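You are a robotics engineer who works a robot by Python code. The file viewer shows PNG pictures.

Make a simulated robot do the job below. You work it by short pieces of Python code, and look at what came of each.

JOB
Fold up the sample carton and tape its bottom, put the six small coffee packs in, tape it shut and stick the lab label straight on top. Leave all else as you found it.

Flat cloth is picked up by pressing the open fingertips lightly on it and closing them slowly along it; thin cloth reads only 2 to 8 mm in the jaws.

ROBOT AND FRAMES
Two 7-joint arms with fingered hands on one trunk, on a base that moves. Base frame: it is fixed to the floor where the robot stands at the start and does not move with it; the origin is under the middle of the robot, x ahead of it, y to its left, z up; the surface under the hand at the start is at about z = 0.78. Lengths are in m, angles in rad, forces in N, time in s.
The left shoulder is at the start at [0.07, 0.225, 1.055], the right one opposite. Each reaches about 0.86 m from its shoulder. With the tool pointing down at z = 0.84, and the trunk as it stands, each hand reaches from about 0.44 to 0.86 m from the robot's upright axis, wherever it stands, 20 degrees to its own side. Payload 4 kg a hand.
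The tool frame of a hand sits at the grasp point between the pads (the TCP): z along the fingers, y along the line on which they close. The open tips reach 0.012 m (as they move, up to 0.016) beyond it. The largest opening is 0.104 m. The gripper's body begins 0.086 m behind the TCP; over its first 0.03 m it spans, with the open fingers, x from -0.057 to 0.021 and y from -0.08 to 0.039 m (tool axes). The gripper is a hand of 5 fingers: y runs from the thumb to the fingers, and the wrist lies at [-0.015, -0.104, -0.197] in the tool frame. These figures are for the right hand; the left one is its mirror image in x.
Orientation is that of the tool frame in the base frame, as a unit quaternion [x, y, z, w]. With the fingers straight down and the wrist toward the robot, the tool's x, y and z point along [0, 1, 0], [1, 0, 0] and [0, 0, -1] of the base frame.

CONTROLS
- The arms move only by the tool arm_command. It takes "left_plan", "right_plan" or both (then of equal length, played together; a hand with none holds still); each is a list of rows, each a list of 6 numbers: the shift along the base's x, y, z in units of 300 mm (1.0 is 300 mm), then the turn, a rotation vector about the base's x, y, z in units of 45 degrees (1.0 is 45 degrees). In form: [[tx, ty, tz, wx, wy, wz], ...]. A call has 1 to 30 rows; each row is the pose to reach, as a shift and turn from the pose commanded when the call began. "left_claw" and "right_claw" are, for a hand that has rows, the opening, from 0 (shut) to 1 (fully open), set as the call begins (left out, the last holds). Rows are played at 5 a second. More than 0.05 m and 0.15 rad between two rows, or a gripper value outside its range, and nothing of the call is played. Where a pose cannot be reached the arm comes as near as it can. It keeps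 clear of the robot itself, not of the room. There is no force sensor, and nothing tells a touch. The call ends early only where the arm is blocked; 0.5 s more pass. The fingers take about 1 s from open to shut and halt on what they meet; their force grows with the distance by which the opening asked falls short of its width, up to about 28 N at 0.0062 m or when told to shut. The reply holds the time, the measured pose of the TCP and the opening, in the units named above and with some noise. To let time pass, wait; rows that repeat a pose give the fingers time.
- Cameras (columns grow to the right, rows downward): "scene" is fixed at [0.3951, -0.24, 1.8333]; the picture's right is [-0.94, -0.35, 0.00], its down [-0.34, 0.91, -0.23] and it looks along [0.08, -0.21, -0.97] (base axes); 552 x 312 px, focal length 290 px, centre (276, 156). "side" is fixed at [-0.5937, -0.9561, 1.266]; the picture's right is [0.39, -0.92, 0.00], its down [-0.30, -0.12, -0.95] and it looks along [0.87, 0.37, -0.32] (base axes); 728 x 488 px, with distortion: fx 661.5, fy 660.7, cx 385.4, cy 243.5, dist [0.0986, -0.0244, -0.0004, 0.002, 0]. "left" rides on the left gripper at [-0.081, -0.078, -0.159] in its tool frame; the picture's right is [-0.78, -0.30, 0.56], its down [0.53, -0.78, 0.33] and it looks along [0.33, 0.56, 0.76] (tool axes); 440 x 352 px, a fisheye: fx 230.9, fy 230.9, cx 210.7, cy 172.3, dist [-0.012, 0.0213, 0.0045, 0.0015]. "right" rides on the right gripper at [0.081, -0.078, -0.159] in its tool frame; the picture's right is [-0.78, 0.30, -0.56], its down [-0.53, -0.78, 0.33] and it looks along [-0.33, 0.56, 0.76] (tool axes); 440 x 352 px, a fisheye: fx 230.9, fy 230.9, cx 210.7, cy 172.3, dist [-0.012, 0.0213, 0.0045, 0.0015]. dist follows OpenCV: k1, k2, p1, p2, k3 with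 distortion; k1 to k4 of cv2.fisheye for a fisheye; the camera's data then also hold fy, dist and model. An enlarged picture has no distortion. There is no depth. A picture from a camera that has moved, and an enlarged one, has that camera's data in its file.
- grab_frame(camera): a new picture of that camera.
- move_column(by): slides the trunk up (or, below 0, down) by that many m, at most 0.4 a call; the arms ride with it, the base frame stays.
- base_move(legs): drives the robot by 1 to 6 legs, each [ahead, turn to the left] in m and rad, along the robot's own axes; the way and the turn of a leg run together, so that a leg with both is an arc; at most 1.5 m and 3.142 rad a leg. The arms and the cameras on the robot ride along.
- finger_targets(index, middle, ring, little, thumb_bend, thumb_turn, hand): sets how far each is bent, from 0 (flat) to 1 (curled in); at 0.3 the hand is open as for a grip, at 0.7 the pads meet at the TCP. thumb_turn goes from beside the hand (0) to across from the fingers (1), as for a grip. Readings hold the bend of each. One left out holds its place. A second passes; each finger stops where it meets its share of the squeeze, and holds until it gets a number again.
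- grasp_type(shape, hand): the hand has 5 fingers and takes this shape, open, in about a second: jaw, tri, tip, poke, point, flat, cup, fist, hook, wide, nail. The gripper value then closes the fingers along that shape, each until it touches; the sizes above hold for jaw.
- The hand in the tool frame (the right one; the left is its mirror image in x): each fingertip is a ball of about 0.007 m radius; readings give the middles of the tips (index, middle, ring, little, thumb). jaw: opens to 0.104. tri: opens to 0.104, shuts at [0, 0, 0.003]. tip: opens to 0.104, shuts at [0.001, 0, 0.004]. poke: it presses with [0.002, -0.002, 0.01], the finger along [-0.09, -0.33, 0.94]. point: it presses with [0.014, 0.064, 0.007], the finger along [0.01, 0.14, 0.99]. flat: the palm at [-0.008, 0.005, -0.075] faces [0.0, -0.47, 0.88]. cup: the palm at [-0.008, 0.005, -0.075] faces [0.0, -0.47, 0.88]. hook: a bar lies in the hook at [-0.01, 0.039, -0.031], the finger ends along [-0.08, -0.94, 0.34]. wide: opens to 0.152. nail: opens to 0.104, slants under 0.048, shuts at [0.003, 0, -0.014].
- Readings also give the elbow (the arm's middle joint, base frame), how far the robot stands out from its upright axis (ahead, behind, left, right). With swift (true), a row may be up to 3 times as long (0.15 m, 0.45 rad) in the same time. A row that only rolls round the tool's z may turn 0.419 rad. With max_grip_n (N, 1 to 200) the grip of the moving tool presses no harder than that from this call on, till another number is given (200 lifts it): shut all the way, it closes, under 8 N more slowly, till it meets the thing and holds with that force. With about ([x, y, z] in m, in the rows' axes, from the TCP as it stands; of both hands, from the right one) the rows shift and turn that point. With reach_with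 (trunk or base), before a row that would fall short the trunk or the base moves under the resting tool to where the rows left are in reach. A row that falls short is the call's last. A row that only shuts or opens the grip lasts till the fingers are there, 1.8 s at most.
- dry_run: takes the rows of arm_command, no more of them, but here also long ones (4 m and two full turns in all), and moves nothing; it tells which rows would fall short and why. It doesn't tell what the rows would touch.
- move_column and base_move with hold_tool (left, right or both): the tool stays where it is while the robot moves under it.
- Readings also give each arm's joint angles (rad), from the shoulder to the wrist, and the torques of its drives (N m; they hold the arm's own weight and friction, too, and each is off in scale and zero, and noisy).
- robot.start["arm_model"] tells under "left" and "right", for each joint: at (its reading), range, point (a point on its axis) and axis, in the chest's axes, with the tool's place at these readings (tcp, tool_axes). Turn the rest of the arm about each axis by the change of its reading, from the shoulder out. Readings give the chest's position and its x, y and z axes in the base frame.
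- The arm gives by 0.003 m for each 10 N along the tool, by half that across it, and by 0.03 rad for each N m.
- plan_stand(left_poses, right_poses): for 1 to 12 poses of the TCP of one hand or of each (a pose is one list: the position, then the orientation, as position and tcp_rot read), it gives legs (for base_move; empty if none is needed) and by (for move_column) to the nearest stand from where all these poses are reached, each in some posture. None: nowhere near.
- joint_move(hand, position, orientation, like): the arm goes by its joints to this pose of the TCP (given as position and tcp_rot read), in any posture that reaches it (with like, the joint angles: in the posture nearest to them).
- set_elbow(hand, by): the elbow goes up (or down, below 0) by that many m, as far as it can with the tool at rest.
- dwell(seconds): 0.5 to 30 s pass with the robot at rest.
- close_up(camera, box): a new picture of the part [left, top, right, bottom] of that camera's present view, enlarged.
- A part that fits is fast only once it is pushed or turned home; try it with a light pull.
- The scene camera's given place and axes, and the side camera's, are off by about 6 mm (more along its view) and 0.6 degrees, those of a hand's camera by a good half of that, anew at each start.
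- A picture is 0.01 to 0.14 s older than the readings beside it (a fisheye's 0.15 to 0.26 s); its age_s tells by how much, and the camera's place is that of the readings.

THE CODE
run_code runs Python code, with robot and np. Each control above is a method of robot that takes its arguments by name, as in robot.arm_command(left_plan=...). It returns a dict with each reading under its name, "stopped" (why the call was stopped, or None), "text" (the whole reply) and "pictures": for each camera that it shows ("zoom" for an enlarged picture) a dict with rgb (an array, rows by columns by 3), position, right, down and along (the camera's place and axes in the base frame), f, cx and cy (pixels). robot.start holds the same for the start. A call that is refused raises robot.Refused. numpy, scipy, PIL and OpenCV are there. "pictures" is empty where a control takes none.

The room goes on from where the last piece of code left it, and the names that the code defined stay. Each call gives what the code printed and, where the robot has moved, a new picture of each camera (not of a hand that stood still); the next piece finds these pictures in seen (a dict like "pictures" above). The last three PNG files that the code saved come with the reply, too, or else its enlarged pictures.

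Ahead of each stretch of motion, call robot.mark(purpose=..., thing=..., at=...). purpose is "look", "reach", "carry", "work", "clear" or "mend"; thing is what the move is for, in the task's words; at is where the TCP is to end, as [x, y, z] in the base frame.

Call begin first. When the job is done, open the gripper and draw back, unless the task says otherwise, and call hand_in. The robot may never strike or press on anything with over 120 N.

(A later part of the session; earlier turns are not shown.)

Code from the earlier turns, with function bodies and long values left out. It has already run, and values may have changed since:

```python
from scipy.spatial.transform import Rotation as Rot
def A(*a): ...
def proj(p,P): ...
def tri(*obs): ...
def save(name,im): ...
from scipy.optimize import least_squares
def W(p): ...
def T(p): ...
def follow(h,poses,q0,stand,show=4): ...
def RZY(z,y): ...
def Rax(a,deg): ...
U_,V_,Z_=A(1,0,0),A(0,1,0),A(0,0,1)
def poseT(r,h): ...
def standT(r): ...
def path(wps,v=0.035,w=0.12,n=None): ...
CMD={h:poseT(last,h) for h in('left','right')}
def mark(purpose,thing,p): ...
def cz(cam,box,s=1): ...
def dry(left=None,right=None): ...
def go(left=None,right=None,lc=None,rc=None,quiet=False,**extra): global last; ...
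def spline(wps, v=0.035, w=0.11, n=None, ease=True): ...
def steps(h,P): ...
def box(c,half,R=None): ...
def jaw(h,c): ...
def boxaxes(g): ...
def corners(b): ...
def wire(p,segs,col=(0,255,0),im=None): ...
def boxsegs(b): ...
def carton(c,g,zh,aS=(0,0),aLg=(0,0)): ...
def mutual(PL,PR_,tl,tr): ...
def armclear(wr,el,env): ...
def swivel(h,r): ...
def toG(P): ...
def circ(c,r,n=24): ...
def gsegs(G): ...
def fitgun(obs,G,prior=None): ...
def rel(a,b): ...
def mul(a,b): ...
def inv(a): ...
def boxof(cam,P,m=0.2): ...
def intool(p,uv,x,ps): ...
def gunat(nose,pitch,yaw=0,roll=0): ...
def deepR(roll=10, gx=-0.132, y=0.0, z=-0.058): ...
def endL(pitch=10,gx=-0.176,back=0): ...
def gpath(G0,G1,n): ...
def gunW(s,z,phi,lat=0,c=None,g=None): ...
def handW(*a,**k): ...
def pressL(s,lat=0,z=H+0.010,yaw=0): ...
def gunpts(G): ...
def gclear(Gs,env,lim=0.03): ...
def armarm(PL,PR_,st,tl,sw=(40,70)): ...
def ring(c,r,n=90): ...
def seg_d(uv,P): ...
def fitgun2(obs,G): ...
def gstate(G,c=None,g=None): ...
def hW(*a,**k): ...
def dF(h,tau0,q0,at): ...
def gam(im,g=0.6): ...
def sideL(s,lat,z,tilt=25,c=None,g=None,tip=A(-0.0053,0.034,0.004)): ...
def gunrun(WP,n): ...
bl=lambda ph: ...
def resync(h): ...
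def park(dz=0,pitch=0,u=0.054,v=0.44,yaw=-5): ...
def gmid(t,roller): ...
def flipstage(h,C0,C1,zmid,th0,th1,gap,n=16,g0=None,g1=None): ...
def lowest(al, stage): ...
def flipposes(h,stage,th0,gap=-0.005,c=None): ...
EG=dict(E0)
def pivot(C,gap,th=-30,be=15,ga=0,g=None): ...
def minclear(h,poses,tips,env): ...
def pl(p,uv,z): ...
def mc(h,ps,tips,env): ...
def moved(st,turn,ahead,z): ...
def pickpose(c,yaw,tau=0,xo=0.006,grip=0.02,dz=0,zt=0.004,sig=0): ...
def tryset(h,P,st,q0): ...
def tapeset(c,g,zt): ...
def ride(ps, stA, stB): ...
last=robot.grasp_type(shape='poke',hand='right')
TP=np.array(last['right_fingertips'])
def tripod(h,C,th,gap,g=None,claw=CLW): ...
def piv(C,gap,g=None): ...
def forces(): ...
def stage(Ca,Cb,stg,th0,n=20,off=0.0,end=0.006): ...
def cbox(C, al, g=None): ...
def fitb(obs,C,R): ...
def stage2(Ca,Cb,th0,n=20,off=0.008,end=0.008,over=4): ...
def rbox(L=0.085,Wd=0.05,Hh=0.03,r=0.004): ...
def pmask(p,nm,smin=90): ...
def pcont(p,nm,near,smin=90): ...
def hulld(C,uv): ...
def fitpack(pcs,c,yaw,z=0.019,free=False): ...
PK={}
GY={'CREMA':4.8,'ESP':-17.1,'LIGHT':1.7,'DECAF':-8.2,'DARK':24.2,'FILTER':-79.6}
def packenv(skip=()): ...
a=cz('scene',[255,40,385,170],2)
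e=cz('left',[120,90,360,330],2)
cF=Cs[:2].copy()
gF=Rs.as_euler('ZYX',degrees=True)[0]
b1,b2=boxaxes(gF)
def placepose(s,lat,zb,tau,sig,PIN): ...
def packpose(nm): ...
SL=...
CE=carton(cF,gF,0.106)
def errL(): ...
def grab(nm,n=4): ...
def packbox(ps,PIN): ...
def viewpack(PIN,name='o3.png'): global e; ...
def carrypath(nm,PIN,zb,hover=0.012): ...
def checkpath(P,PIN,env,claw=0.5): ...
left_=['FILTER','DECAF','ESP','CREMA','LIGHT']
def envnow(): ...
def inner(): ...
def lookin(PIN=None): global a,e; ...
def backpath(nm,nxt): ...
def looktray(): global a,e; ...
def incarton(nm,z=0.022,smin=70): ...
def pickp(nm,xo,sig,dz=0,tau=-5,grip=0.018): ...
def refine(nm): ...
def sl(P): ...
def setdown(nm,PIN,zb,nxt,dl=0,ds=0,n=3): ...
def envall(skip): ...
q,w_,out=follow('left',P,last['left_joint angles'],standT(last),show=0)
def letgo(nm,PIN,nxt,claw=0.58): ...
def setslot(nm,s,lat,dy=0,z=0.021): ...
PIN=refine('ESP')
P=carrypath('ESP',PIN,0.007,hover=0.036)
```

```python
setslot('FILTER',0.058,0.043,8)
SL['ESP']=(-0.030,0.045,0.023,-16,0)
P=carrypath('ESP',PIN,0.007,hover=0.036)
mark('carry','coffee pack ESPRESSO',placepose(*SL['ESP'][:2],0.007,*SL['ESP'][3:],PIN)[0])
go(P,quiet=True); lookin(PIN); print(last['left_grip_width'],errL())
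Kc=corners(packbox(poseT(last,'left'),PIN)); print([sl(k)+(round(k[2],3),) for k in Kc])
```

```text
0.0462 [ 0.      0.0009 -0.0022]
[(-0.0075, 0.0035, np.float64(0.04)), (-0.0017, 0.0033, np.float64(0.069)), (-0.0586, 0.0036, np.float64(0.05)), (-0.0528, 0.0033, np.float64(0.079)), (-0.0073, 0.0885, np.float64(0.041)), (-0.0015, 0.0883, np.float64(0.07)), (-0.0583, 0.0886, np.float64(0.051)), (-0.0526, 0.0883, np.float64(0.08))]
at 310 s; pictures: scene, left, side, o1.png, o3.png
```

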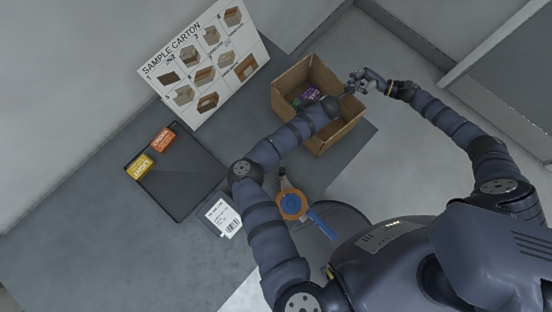

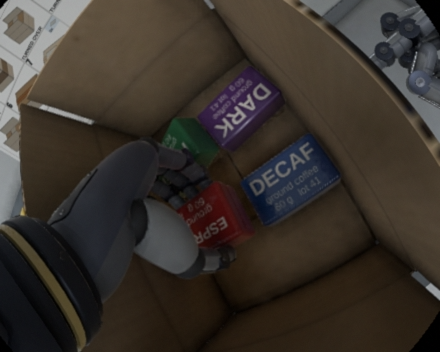

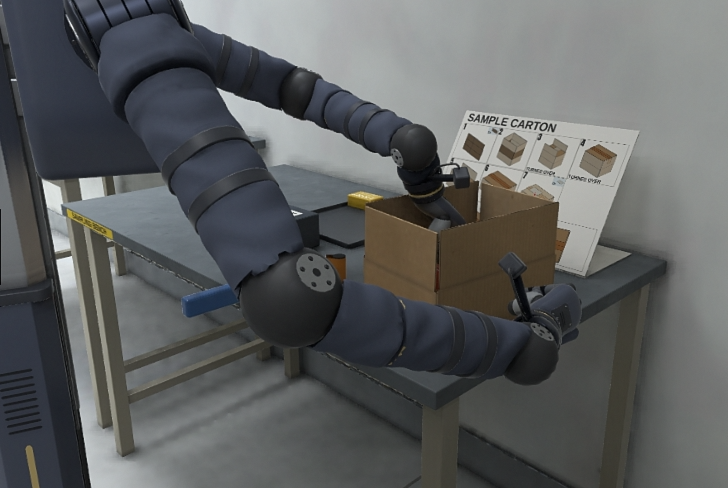

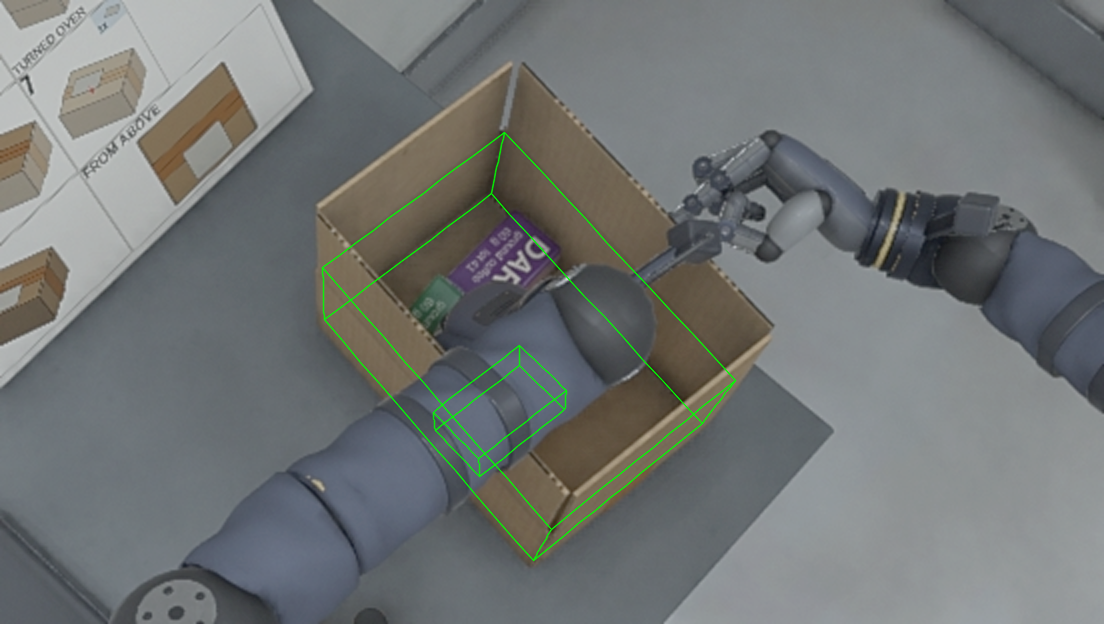

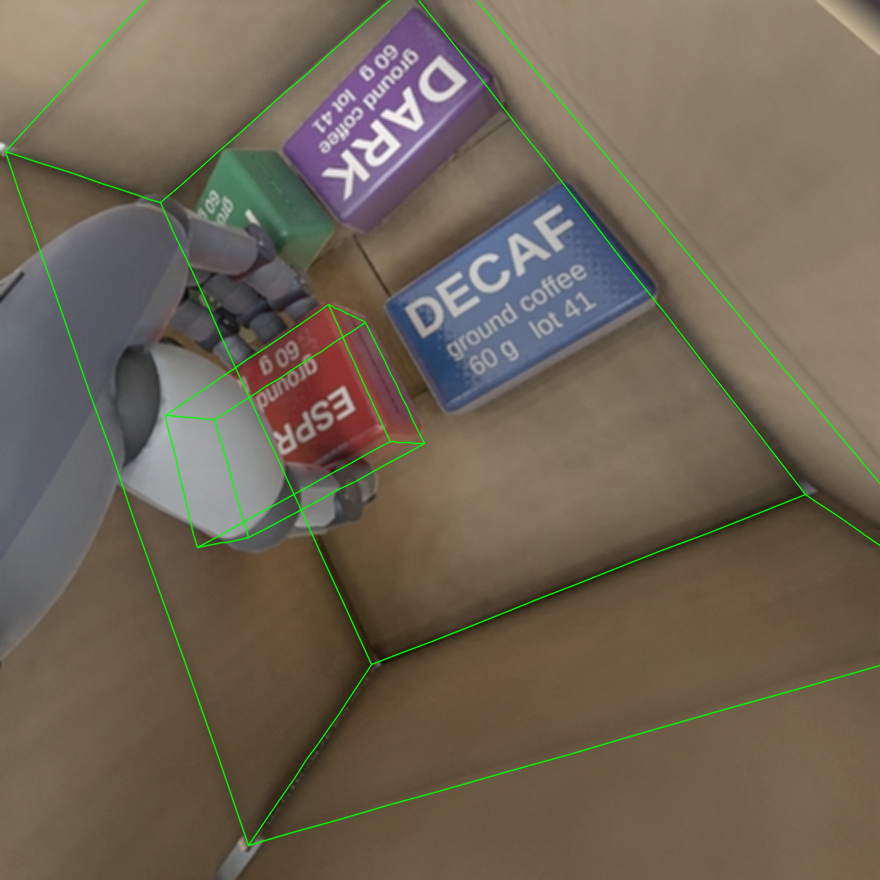

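```python
print('DECAF end',sl(pl(e,(387,302),0.035)),sl(pl(e,(449,409),0.036)))
s,lat,xo,tau,sig=SL['ESP']; pp=placepose(s-0.001,lat-0.001,0.008,tau,sig,PIN)
go(spline([CMD['left'],pp],n=4),quiet=True)
letgo('ESP',PIN,'CREMA',claw=0.56); looktray()
```

```text
DECAF end (-0.0042, -0.0069) (-0.0519, -0.0069)
set down, off mm [ 0.2  0.3 -0.7] w 0.0455
(-0.0308, 0.0443) 0.0265
opened 0.0599 312.4
25 (np.float64(0.0474), 0.019)
left clearance {('wallF', 'f3'): (0.0116, 0), ('flapF', 'f3'): (0.0103, 0), ('flapF', 'palm'): (0.0056, 0), ('flapF', 'wrist'): (0.0105, 0)}
t 317.8 stopped None stand [-0.252  0.43  -0.382  0.466]
left p [0.5574 0.5852 0.0813] dp [-1.4 -0.1 -0.1] dR [-0.2 -0.2  0. ] w 0.0599 jaw [0.47, 0.48, 0.48, 0.47, 0.46, 1.0] 
   q [1.168, 0.761, -1.386, 0.852, 1.1, -0.81, 0.73] tau [17.11, 5.85, 5.94, 0.81, -0.37, 0.76, -0.08] elbow [0.19 0.72 0.37]
right p [ 0.1933 -0.0059  0.0862] dp [ 0.2 -0.6 -0.9] dR [-0.1 -0.   0.1] w 0.0002 poke [0.71, 0.93, 0.95, 0.96, 1.0, 1.0] 
   q [0.332, 0.75, -0.62, 1.159, -0.38, 0.702, 2.367] tau [8.17, 11.96, 7.21, 4.07, 0.63, 0.44, -0.04] elbow [-0.26 -0.04  0.23]
at 318 s; pictures: scene, left, side, o1.png, o3.png
```

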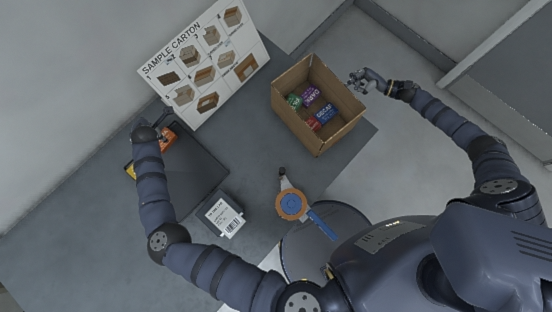

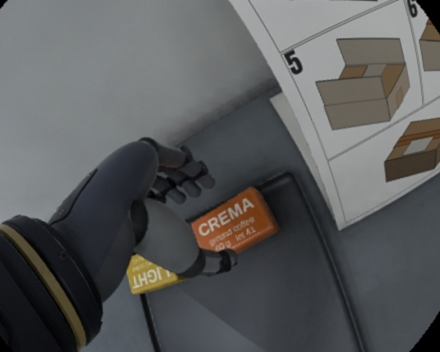

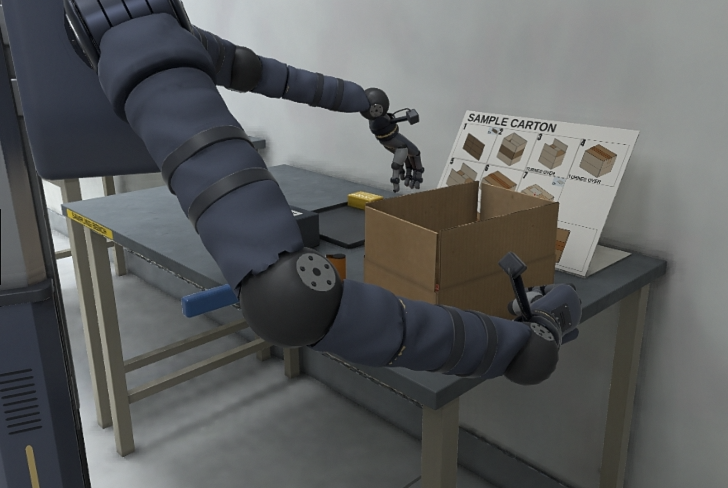

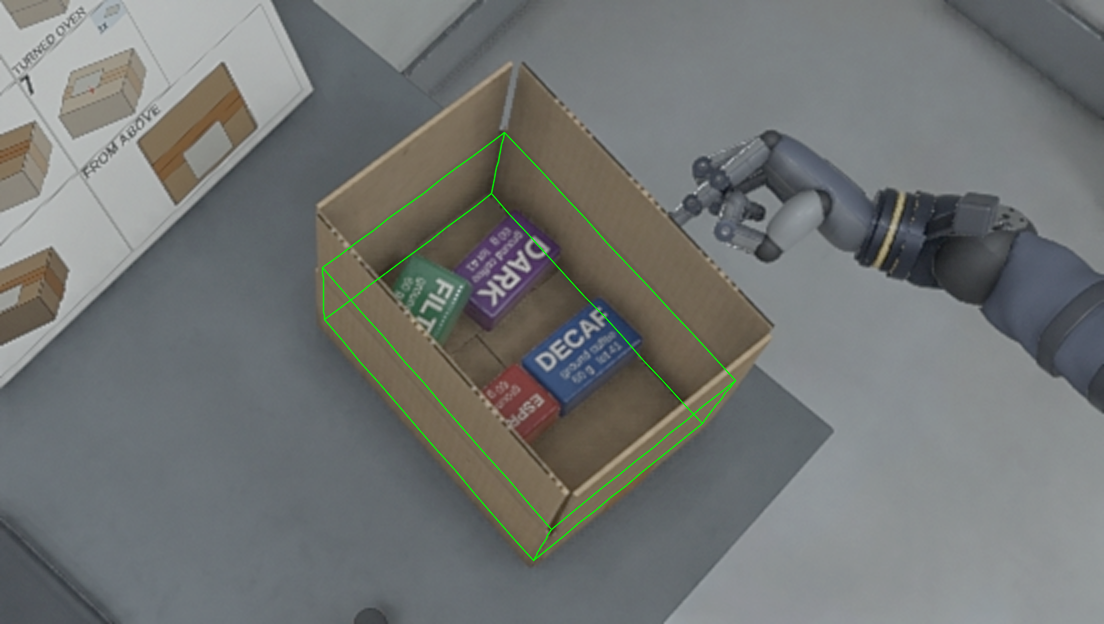

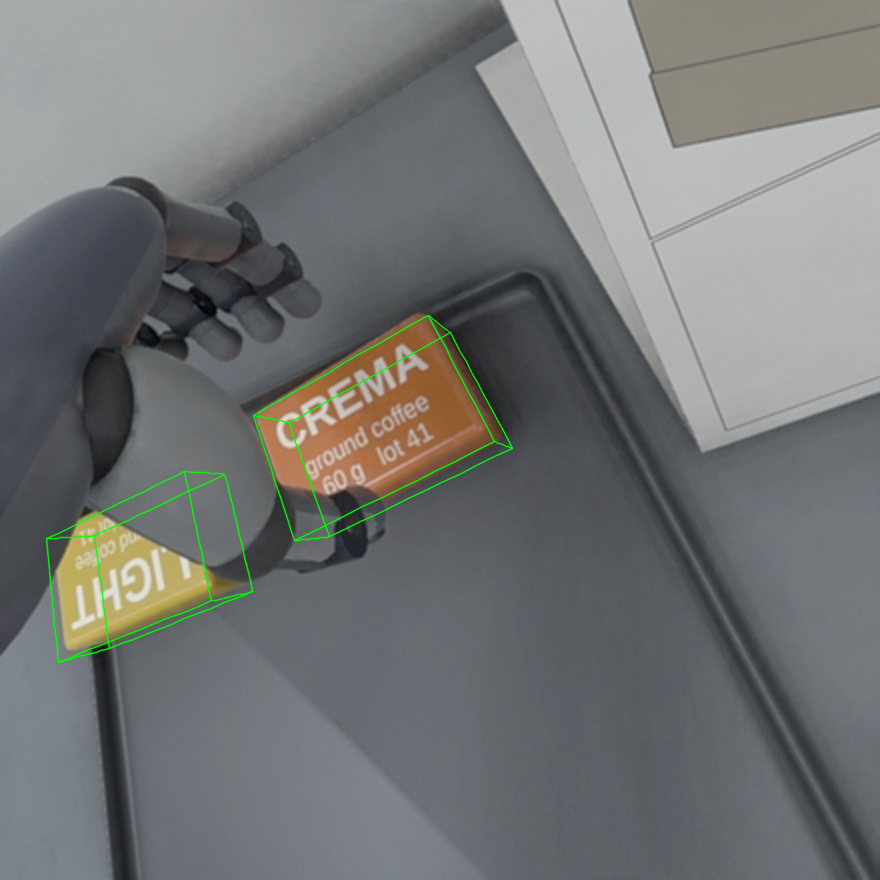

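```python
setslot('ESP',-0.03,0.044); setslot('FILTER',0.07,0.043,20)
def pickp(nm,xo,sig,dz=0,tau=-4,grip=0.0185): return pickpose(PK[nm][0],GY[nm],tau,xo,grip,dz,0.004,sig)
PK['CREMA']=(PK['CREMA'][0]+A(0.001,0.0005,0),PK['CREMA'][1]); PK['LIGHT']=(PK['LIGHT'][0]+A(0.001,0,0),PK['LIGHT'][1])
grab('CREMA'); PIN=refine('CREMA'); viewpack(PIN); left_.remove('CREMA')
SL['CREMA']=(-0.017,-0.0435,0.006,-6,4)
P=carrypath('CREMA',PIN,0.038,hover=0.0); print(len(P),steps('left',P)); checkpath(P,PIN,envall('CREMA')); dry(P)
```

```text
at pack, off mm [0.6 0.3 2.5]
width 0.047 [0.52, 0.53, 0.54, 0.57, 0.52, 1.0] t 320.4
[[0.5907 0.583  0.021 ]
 [0.5879 0.5989 0.0203]
 [0.5864 0.6158 0.0235]
 [0.5841 0.6305 0.0346]
 [0.5271 0.582  0.0263]]
yaw 94.8 -> 97.5
24 (np.float64(0.0487), 0.022)
left clearance {}
pack clearance {'flapN': (0.0073, 66), 'wallN': (0.0025, 71), 'DECAF': (0.0035, 71), 'ESP': (0.0062, 71)} of 72
every row is in reach
left fingertips at the last pose, as now bent (base frame): [[0.397, -0.725, 0.836], [0.406, -0.711, 0.835], [0.415, -0.696, 0.837], [0.422, -0.683, 0.849], [0.347, -0.687, 0.843]]
at 320 s; pictures: scene, left, side, o3.png
```

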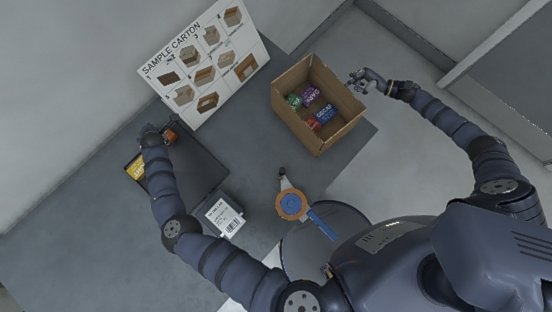

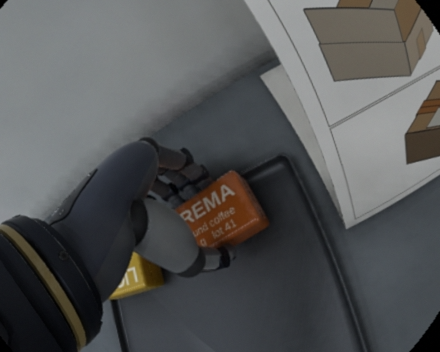

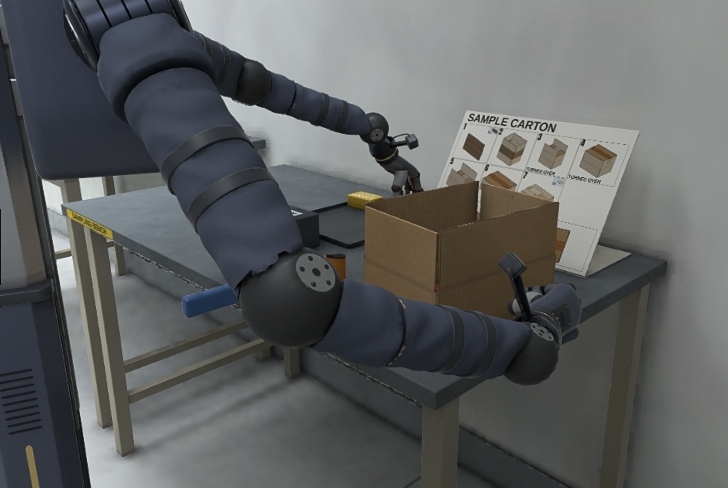

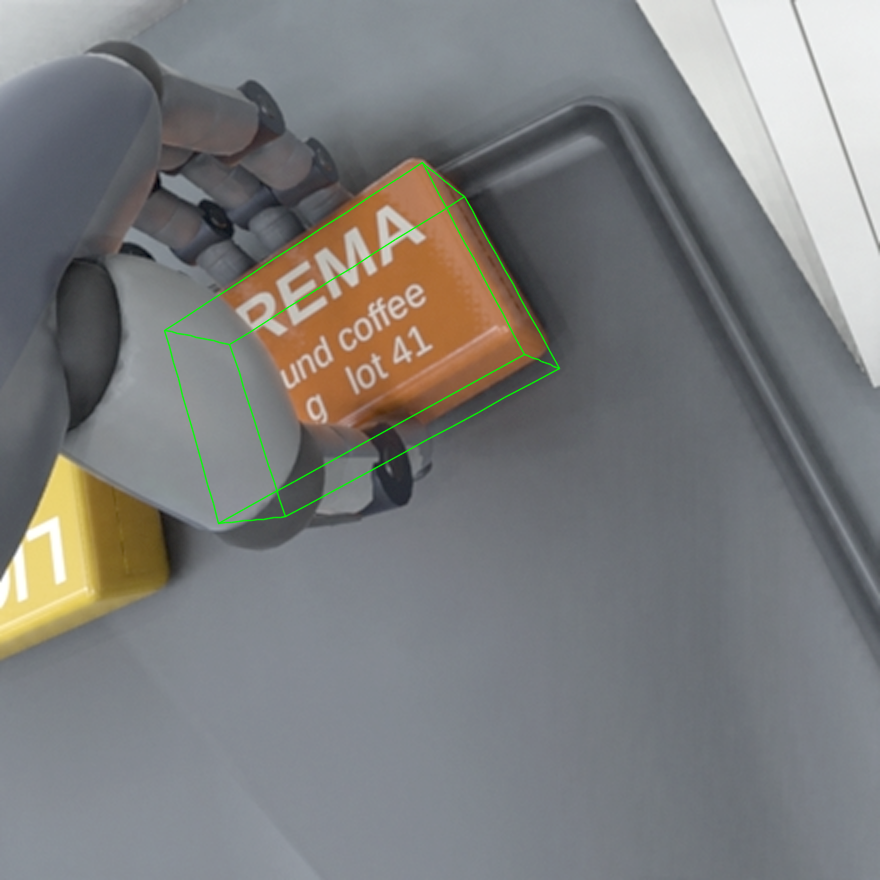

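```python
mark('carry','coffee pack CREMA',P[-1][0])
if go(P,quiet=True) and last['left_grip_width']>0.04:
    letgo('CREMA',PIN,'LIGHT',claw=0.6); looktray()
```

```text
set down, off mm [-0.9 -0.2  0.4] w 0.046
(-0.0178, -0.0439) 0.0543
opened 0.0616 327.0
27 (np.float64(0.0477), 0.011)
left clearance {}
t 333.0 stopped None stand [-0.254  0.43  -0.382  0.467]
left p [0.5442 0.6942 0.0823] dp [-0.9  0.2  0.8] dR [-0.2  0.2 -0.1] w 0.0618 jaw [0.46, 0.46, 0.46, 0.46, 0.46, 1.0] 
   q [1.08, 0.946, -1.304, 0.902, 1.166, -0.761, 0.492] tau [14.84, 7.82, 6.46, 0.55, -0.33, 0.86, -0.03] elbow [0.16 0.78 0.37]
right p [ 0.1929 -0.006   0.0863] dp [-0.1 -0.7 -0.8] dR [-0.1 -0.   0.1] w 0.0002 poke [0.71, 0.93, 0.95, 0.96, 1.0, 1.0] 
   q [0.333, 0.745, -0.618, 1.147, -0.38, 0.709, 2.36] tau [8.1, 11.61, 7.16, 4.21, 0.63, 0.43, -0.01] elbow [-0.26 -0.04  0.24]
at 333 s; pictures: scene, left, side, o1.png, o3.png
```

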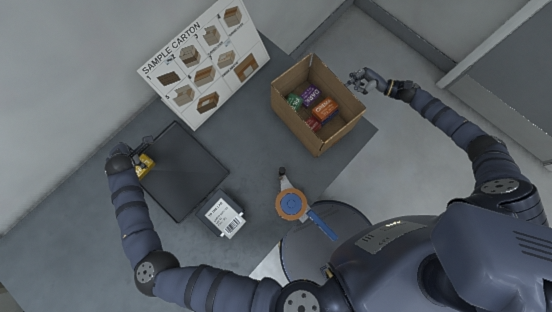

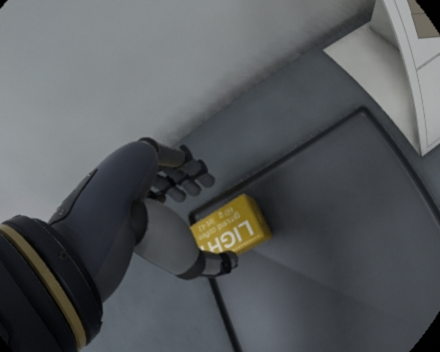

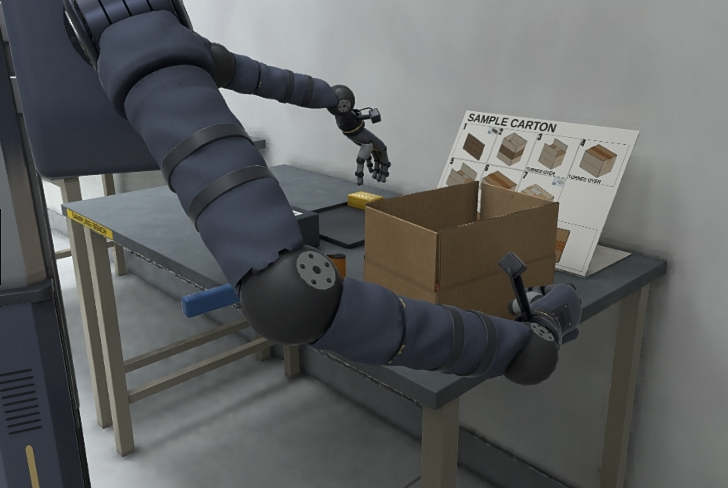

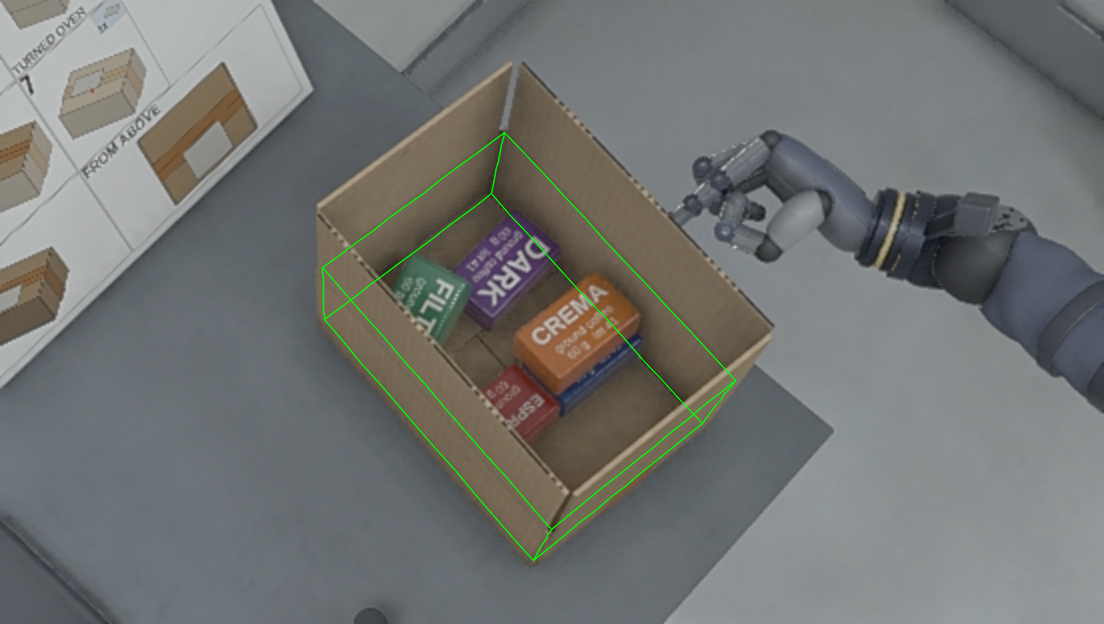

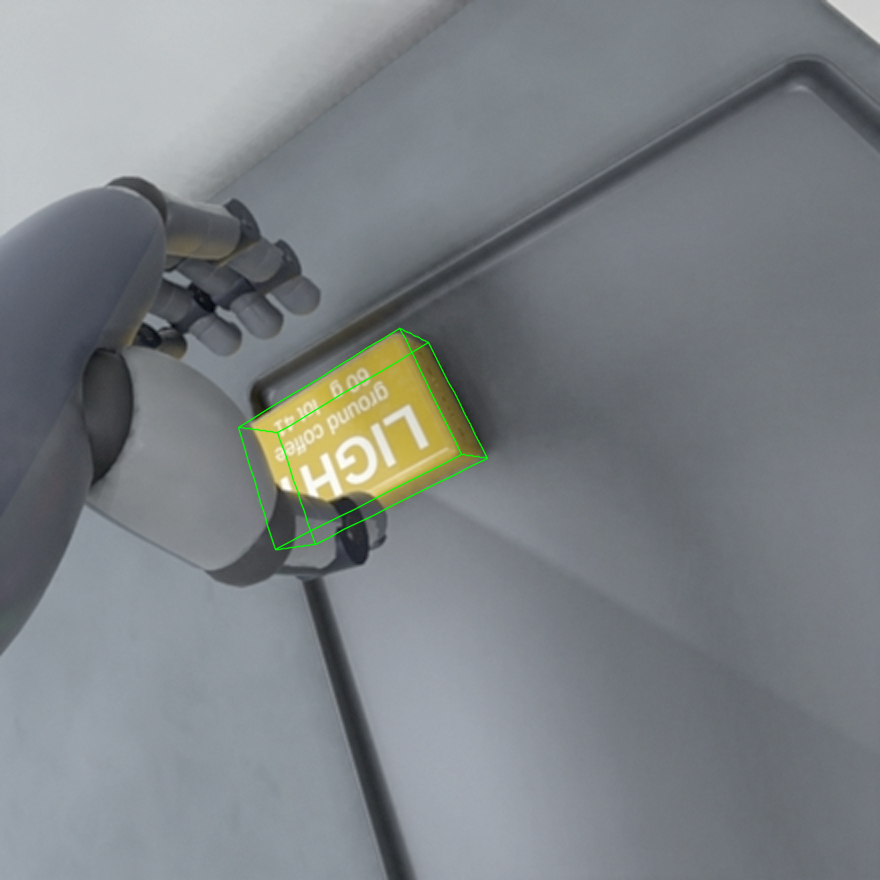

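```python
print('CREMA',[sl(pl(a,uv,0.066)) for uv in((514,338),(553,380),(597,271),(638,315))])
PK['LIGHT']=(PK['LIGHT'][0]+A(0,0.001,0),PK['LIGHT'][1])
grab('LIGHT'); PIN=refine('LIGHT'); left_.remove('LIGHT')
SL['LIGHT']=(-0.018,0.0445,0.023,-8,0)
P=carrypath('LIGHT',PIN,0.038,hover=0.035); print(len(P),steps('left',P)); checkpath(P,PIN,envall('LIGHT'))
mark('carry','coffee pack LIGHT',placepose(*SL['LIGHT'][:2],0.038,*SL['LIGHT'][3:],PIN)[0])
if 0.04<last['left_grip_width']<0.055:
    go(P,quiet=True); lookin(PIN); print(last['left_grip_width'],errL())
    Kc=corners(packbox(poseT(last,'left'),PIN)); print([sl(k)+(round(k[2],3),) for k in Kc])
```

```text
CREMA [(0.0062, 0.0015), (-0.0379, 0.0008), (0.0077, -0.0838), (-0.0391, -0.084)]
at pack, off mm [ 0.2  0.1 -0.2]
width 0.0478 [0.52, 0.52, 0.54, 0.56, 0.52, 1.0] t 335.3
[[0.5753 0.6897 0.0213]
 [0.5748 0.7069 0.0208]
 [0.5733 0.7228 0.0243]
 [0.5726 0.7368 0.0368]
 [0.5124 0.6928 0.0264]]
yaw 91.7 -> 93.3
25 (np.float64(0.0477), 0.016)
left clearance {('flapF', 'palm'): (0.0059, 74), ('flapF', 'f3'): (0.0106, 74)}
pack clearance {'flapF': (0.0028, 74), 'wallF': (0.0014, 74), 'CREMA': (0.0067, 74)} of 75
0.0469 [-0.0018  0.      0.0001]
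[(0.0052, 0.0019, np.float64(0.073)), (0.0073, 0.0018, np.float64(0.103)), (-0.0467, 0.0017, np.float64(0.076)), (-0.0446, 0.0016, np.float64(0.106)), (0.0049, 0.0869, np.float64(0.073)), (0.007, 0.0868, np.float64(0.103)), (-0.047, 0.0867, np.float64(0.077)), (-0.0449, 0.0866, np.float64(0.107))]
at 341 s; pictures: scene, left, side, o1.png, o3.png
```

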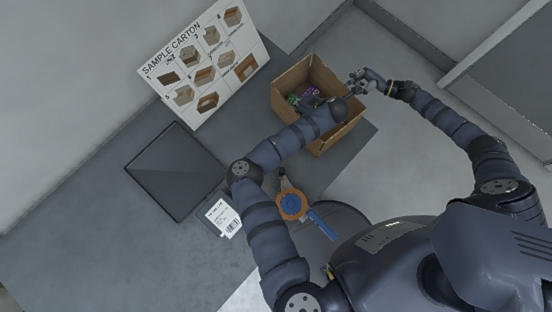

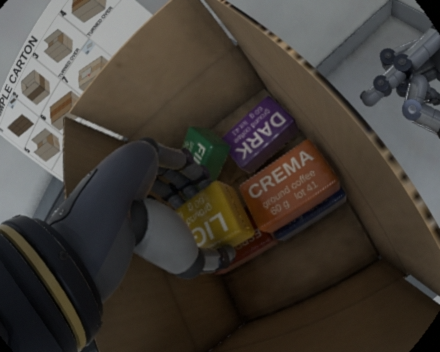

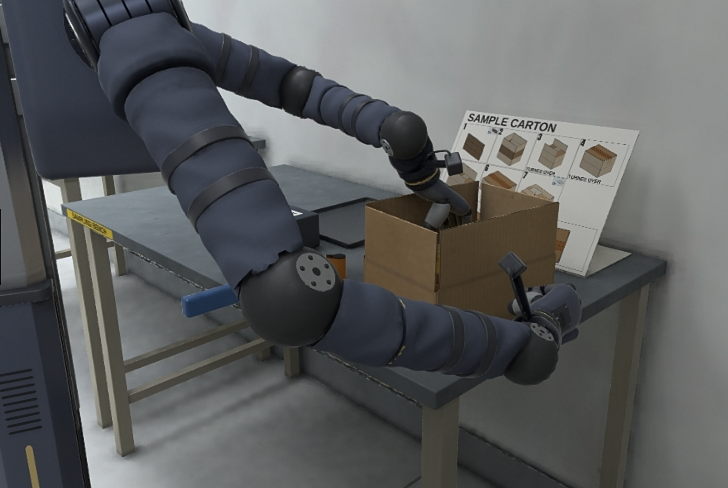

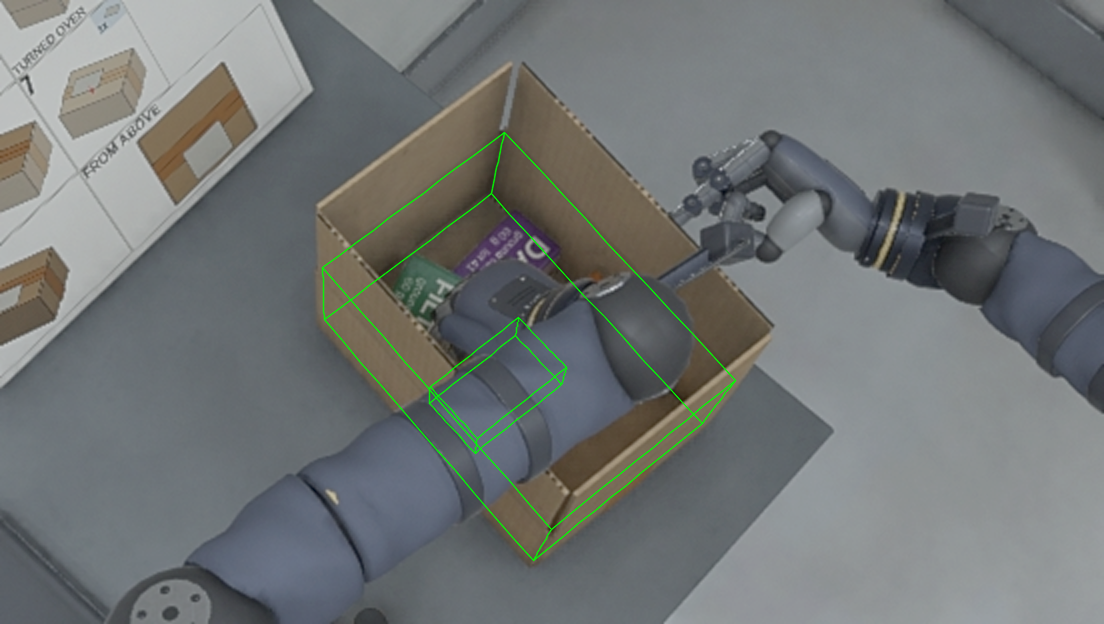

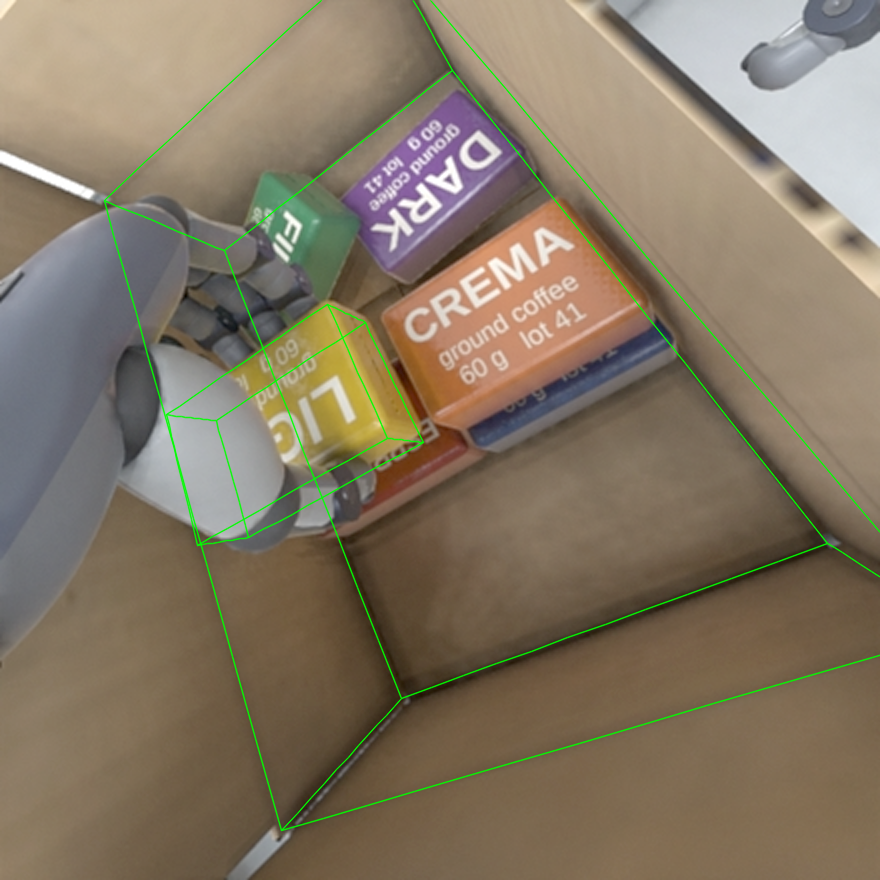

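```python
print('CREMA end',sl(pl(e,(384,316),0.066)),sl(pl(e,(441,424),0.066)))
e2=cz('left',[170,115,240,185],2); save('o3.png',gam(e2['rgb'],0.7))
a2=cz('scene',[280,80,325,125],2); save('o1.png',gam(a2['rgb'],0.7))
for ua,ue in(((422,254),(268,172)),((521,212),(457,90)),((455,268),(343,200))):
    X,r_=tri((a,*ua),(e,*ue)); X=T(X); print(sl(X),X[2].round(4),r_)
```

```text
CREMA end (0.0057, -0.0044) (-0.0425, -0.0043)
(0.102, 0.0127) 0.0695 [0.0, 0.0]
(0.0893, -0.0811) 0.0432 [0.0003, 0.0003]
(0.0832, -0.008) 0.0415 [0.0029, 0.0029]
at 341 s; pictures: o3.png, o1.png
```

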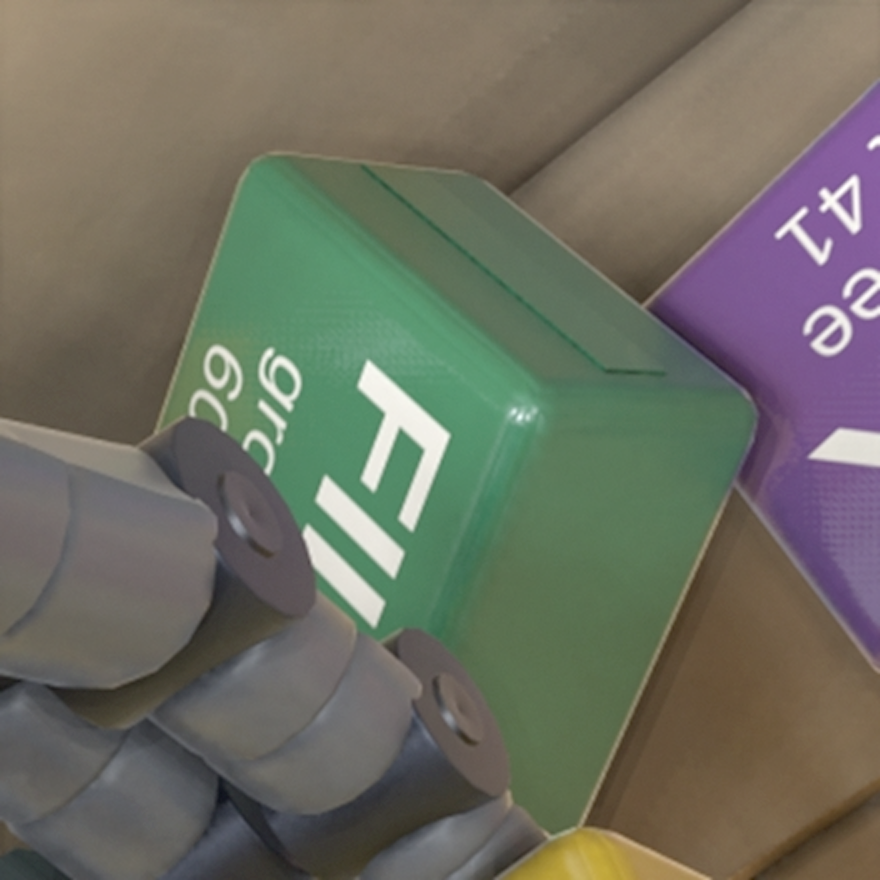

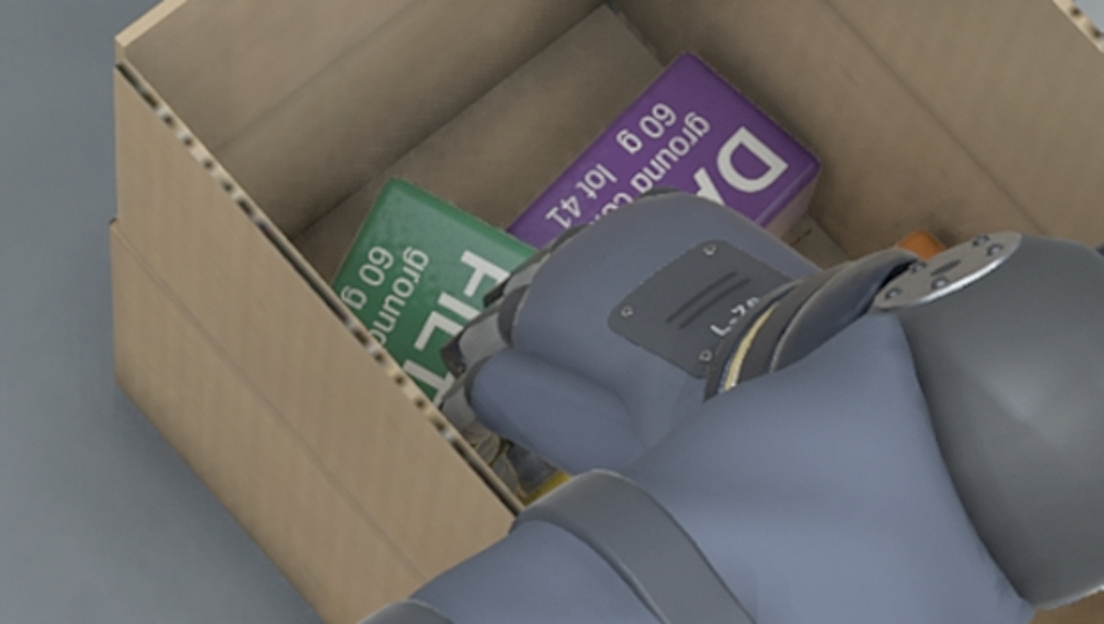

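```python
def fit6(obs,c,R,hs=A(0.0415,0.0235,0.014)):
    def res(x):
        Rr_=Rot.from_rotvec(x[3:])*R; o=[]
        for p,uv,B in obs:
            B=np.atleast_2d(B)*hs
            if len(B)==2: B=np.linspace(B[0],B[1],8)
            Xw=W(c+x[:3]+Rr_.apply(B)); k=((Xw.mean(0)-p['position'])@p['along'])/p['f']/0.001; P=proj(p,Xw)
            o+=list((P[0]-uv)*k) if len(B)==1 else [seg_d(np.array(uv,float),P)*k]
        return np.r_[o,x[:3]/0.03,x[3:]/0.7]
    s=least_squares(res,np.zeros(6),loss='soft_l1',x_scale=0.01); print('res',s.fun[:-6].round(1)); return c+s.x[:3],Rot.from_rotvec(s.x[3:])*R
# body x = left, y = toward robot
obs=[(e2,(260,156),(-1,-1,1)),(e2,(522,405),(-1,1,1)),(e2,(474,174),(-1,-1,-1)),(e2,(756,418),(-1,1,-1)),(e2,(583,825),[(-1,1,-1),(1,1,-1)]),(e2,(162,428),[(-1,-1,1),(1,-1,1)]),
     (a2,(391,179),(-1,-1,1)),(a2,(335,283),[(-1,-1,1),(1,-1,1)]),(a2,(500,232),[(-1,-1,1),(-1,1,1)])]
FP=fit6(obs,A(cF[0],cF[1],0.04)-b1*0.065+b2*0.045,Rax(Z_,gF+20)*Rax(V_,20))
FB=box(FP[0],[0.0425,0.0245,0.015],FP[1]); print((Rax(Z_,-gF)*FP[1]).as_euler('ZYX',degrees=True)); print([sl(k)+(round(float(k[2]),3),) for k in corners(FB)])
obs=[(a2,(688,54),(-1,-1,1)),(a2,(819,162),(-1,1,1)),(a2,(507,231),(1,-1,1)),(e,(457,91),(-1,-1,1)),(e,(343,200),(1,-1,1)),(e,(385,266),(1,1,1)),(e,(527,157),(-1,1,1))]
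DP=fit6(obs,A(cF[0],cF[1],0.025)-b1*0.065-b2*0.044,Rax(Z_,gF)); DB=box(DP[0],[0.0425,0.0245,0.015],DP[1]); print((Rax(Z_,-gF)*DP[1]).as_euler('ZYX',degrees=True)); print([sl(k)+(round(float(k[2]),3),) for k in corners(DB)])
save('o3.png',wire(e,boxsegs(FB)+boxsegs(DB),im=gam(e['rgb'],0.7))); save('o1.png',wire(a2,boxsegs(FB)+boxsegs(DB),im=gam(a2['rgb'],0.7)))
```

```text
res [-0.1  0.1  0.3 -0.3  0.1  0.2 -0.9 -1.2  2.1 -0.8  0.7 -0.  -0.5  1.5]
[19.4863 23.6164  4.6509]
[(0.1109, 0.0038, 0.038), (0.1092, 0.0159, 0.066), (0.0643, -0.011, 0.042), (0.0626, 0.0011, 0.069), (0.0849, 0.0772, 0.004), (0.0832, 0.0893, 0.032), (0.0383, 0.0624, 0.008), (0.0366, 0.0745, 0.035)]
res [ 0.3  0.1 -0.6  0.8  0.   1.6  1.  -0.1 -7.1 -0.3  0.2 -0.2  0.1 -3.2]
[ 10.4856 -10.7376  -5.6717]
[(0.099, -0.0777, 0.004), (0.0971, -0.0837, 0.034), (0.0509, -0.0857, -0.0), (0.049, -0.0917, 0.029), (0.0838, 0.0045, 0.02), (0.0819, -0.0016, 0.049), (0.0357, -0.0035, 0.015), (0.0338, -0.0095, 0.045)]
at 341 s; pictures: o3.png, o1.png
```

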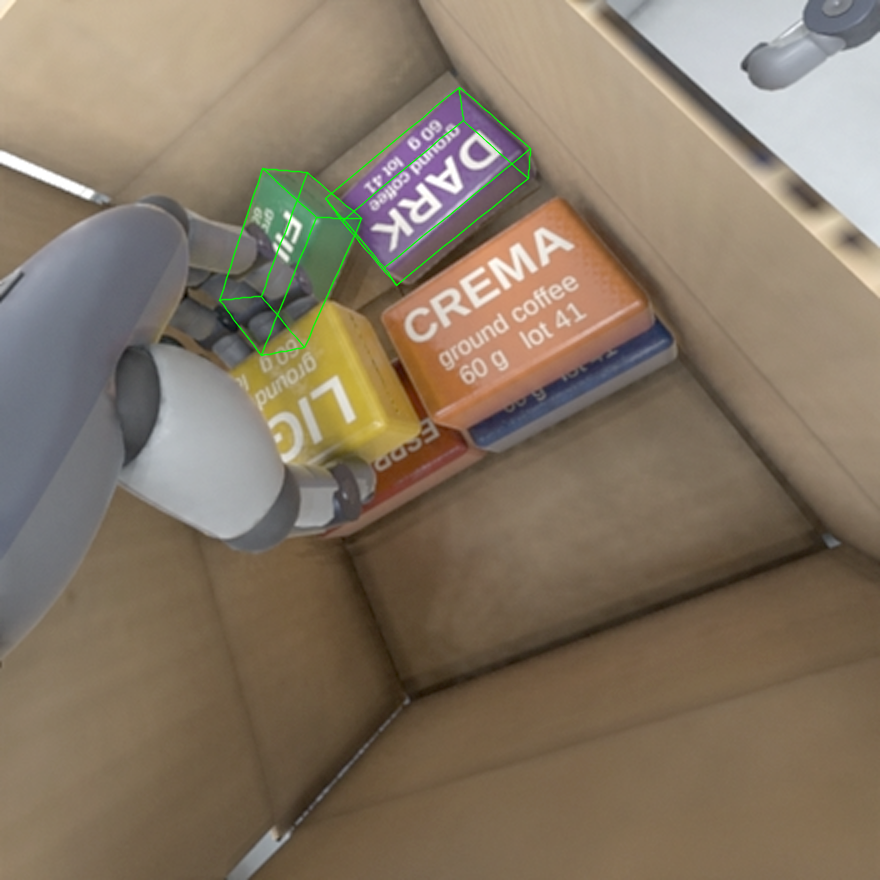

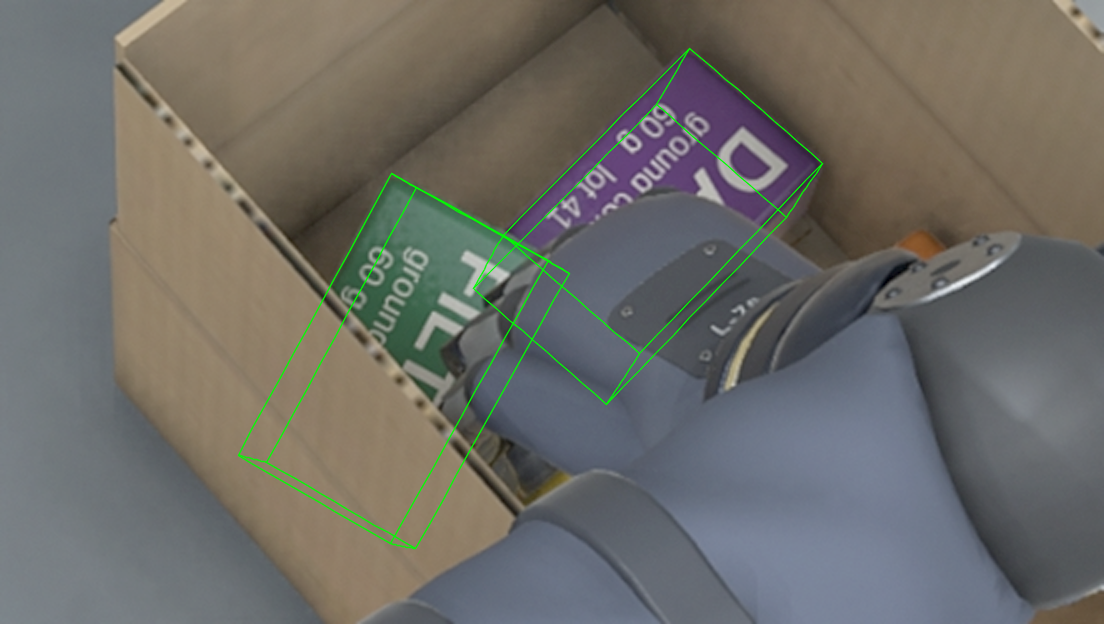

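```python
ZH2=0.1025
def P3(s,lat,z): b1,b2=boxaxes(gF); return A(cF[0],cF[1],z)-b1*s+b2*lat
def flapball(which,al,r,t=0.0,gap=0.0,zh=None):
    b1,b2=boxaxes(gF); n,hf,tv={'near':(-b1,0.1305,b2),'far':(b1,0.1305,b2),'right':(b2,0.09,-b1),'left':(-b2,0.09,-b1)}[which]; a_=np.radians(al)
    fd=Z_*np.cos(a_)+n*np.sin(a_); fn=-n*np.cos(a_)+Z_*np.sin(a_)
    return A(cF[0],cF[1],zh or ZH2)-n*hf+tv*t+fd*r+fn*(0.0085+gap)
def Rdown(yaw,tau,sig=0):
    f=Rax(Z_,gF-90+yaw).apply(U_); l=np.cross(Z_,f); return Rax(f,-sig)*Rax(l,-tau)*RZY(-Z_,f)
def at(ball,R,tip): return (ball-R.apply(tip),R)
TL=jaw('left',0.6); TL=np.array([[-0.0056,0.0368,0.0037],[0.0105,0.0383,0.0043],[0.027,0.0393,0.0004],[0.0428,0.041,-0.012],[-0.001,-0.0393,0.0027]])
AN=[0,15,30,45,60,75,90,105,120,136]
NR=[at(flapball('near',al,np.interp(al,[0,45,90,136],[0.074,0.068,0.06,0.058]),0.0),Rdown(8,np.interp(al,[0,60,136],[10,0,-22])),TP[0]) for al in AN]
AF=[0,12,24,36,48,60,72,84,95,104]
FLf=[at(flapball('far',al,np.interp(al,[0,45,104],[0.072,0.066,0.058]),0.026),Rdown(0,np.interp(al,[0,104],[0,-3])),TL[1]) for al in AF]
for i in range(10):
    CEi=carton(cF,gF,ZH2,(AN[i],AF[i])); print(AN[i],'R',minclear('right',[NR[i]],TP,CEi),' L',minclear('left',[FLf[i]],TL,CEi))
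mutual(FLf,NR,TL,TP); st=standT(last); armarm(FLf,NR,st,TL)
print(tryset('right',path([CMD['right'],NR[0]],n=6)+NR,st,last['right_joint angles'])); print(tryset('left',FLf,st,last['left_joint angles']))
follow('right',path([CMD['right'],NR[0]],n=6)+NR,last['right_joint angles'],st,show=3);
```

```text
0 R {'flapL': -0.005}  L {'flapR': -0.002, 'flapF': 0.026}
15 R {'flapL': -0.002}  L {'flapR': -0.001, 'flapF': 0.023}
30 R {'flapL': 0.0}  L {'flapR': -0.001, 'flapF': 0.022}
45 R {'flapL': 0.0}  L {'flapR': -0.001, 'flapF': 0.022}
60 R {'flapL': -0.0}  L {'flapR': -0.001, 'flapF': 0.021}
75 R {'flapL': 0.0, 'flapN': 0.037}  L {'flapR': -0.0, 'flapF': 0.019}
90 R {'flapL': -0.0, 'flapN': 0.031}  L {'flapR': 0.0, 'flapF': 0.018}
105 R {'flapL': -0.0, 'flapN': 0.03}  L {'flapR': -0.0, 'wallF': 0.036, 'flapF': 0.017}
120 R {'flapL': 0.0, 'flapN': 0.031}  L {'flapR': -0.0, 'wallF': 0.029, 'flapF': 0.014}
136 R {'wallL': 0.038, 'flapL': 0.0, 'flapN': 0.032}  L {'flapR': 0.0, 'wallF': 0.025, 'flapF': 0.011}
hand to hand (-0.038, 9)
left hand to right forearm (-0.032, 9, 70)
(np.float64(0.0), np.float64(0.04), array([ 1.2237,  0.6449, -1.6768,  1.8048,  1.01  , -1.1669,  0.8995]))
(np.float64(0.0), np.float64(0.43), array([ 1.2153,  0.0346, -1.5942,  1.3058,  0.6372, -1.451 ,  1.6149]))
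right 0 err 0.0000 [ 0.31  0.93 -0.74  1.47 -0.43  0.44  2.36] mrg 0.64 elbow [-0.29 -0.07  0.27] wrist [-0.01 -0.1   0.16]
right 3 err 0.0001 [ 1.49  1.17 -2.13  2.17 -0.05 -0.42  1.96] mrg 0.34 elbow [-0.25 -0.13  0.44] wrist [-0.04  0.03  0.29]
right 6 err 0.0001 [ 1.49  0.97 -1.99  2.47  0.3  -1.12  1.5 ] mrg 0.04 elbow [-0.18 -0.12  0.44] wrist [-0.05  0.15  0.36]
right 9 err 0.0000 [ 1.41  0.86 -1.8   2.23  0.59 -1.07  1.28] mrg 0.28 elbow [-0.15 -0.11  0.42] wrist [0.02 0.14 0.35]
right 12 err 0.0000 [ 1.31  0.74 -1.73  1.99  0.81 -1.08  1.07] mrg 0.52 elbow [-0.12 -0.09  0.4 ] wrist [0.08 0.14 0.32]
right 15 err 0.0000 [ 1.23  0.64 -1.68  1.8   1.01 -1.16  0.9 ] mrg 0.71 elbow [-0.1  -0.07  0.37] wrist [0.12 0.14 0.29]
at 341 s; pictures: none, as the robot has not moved
```

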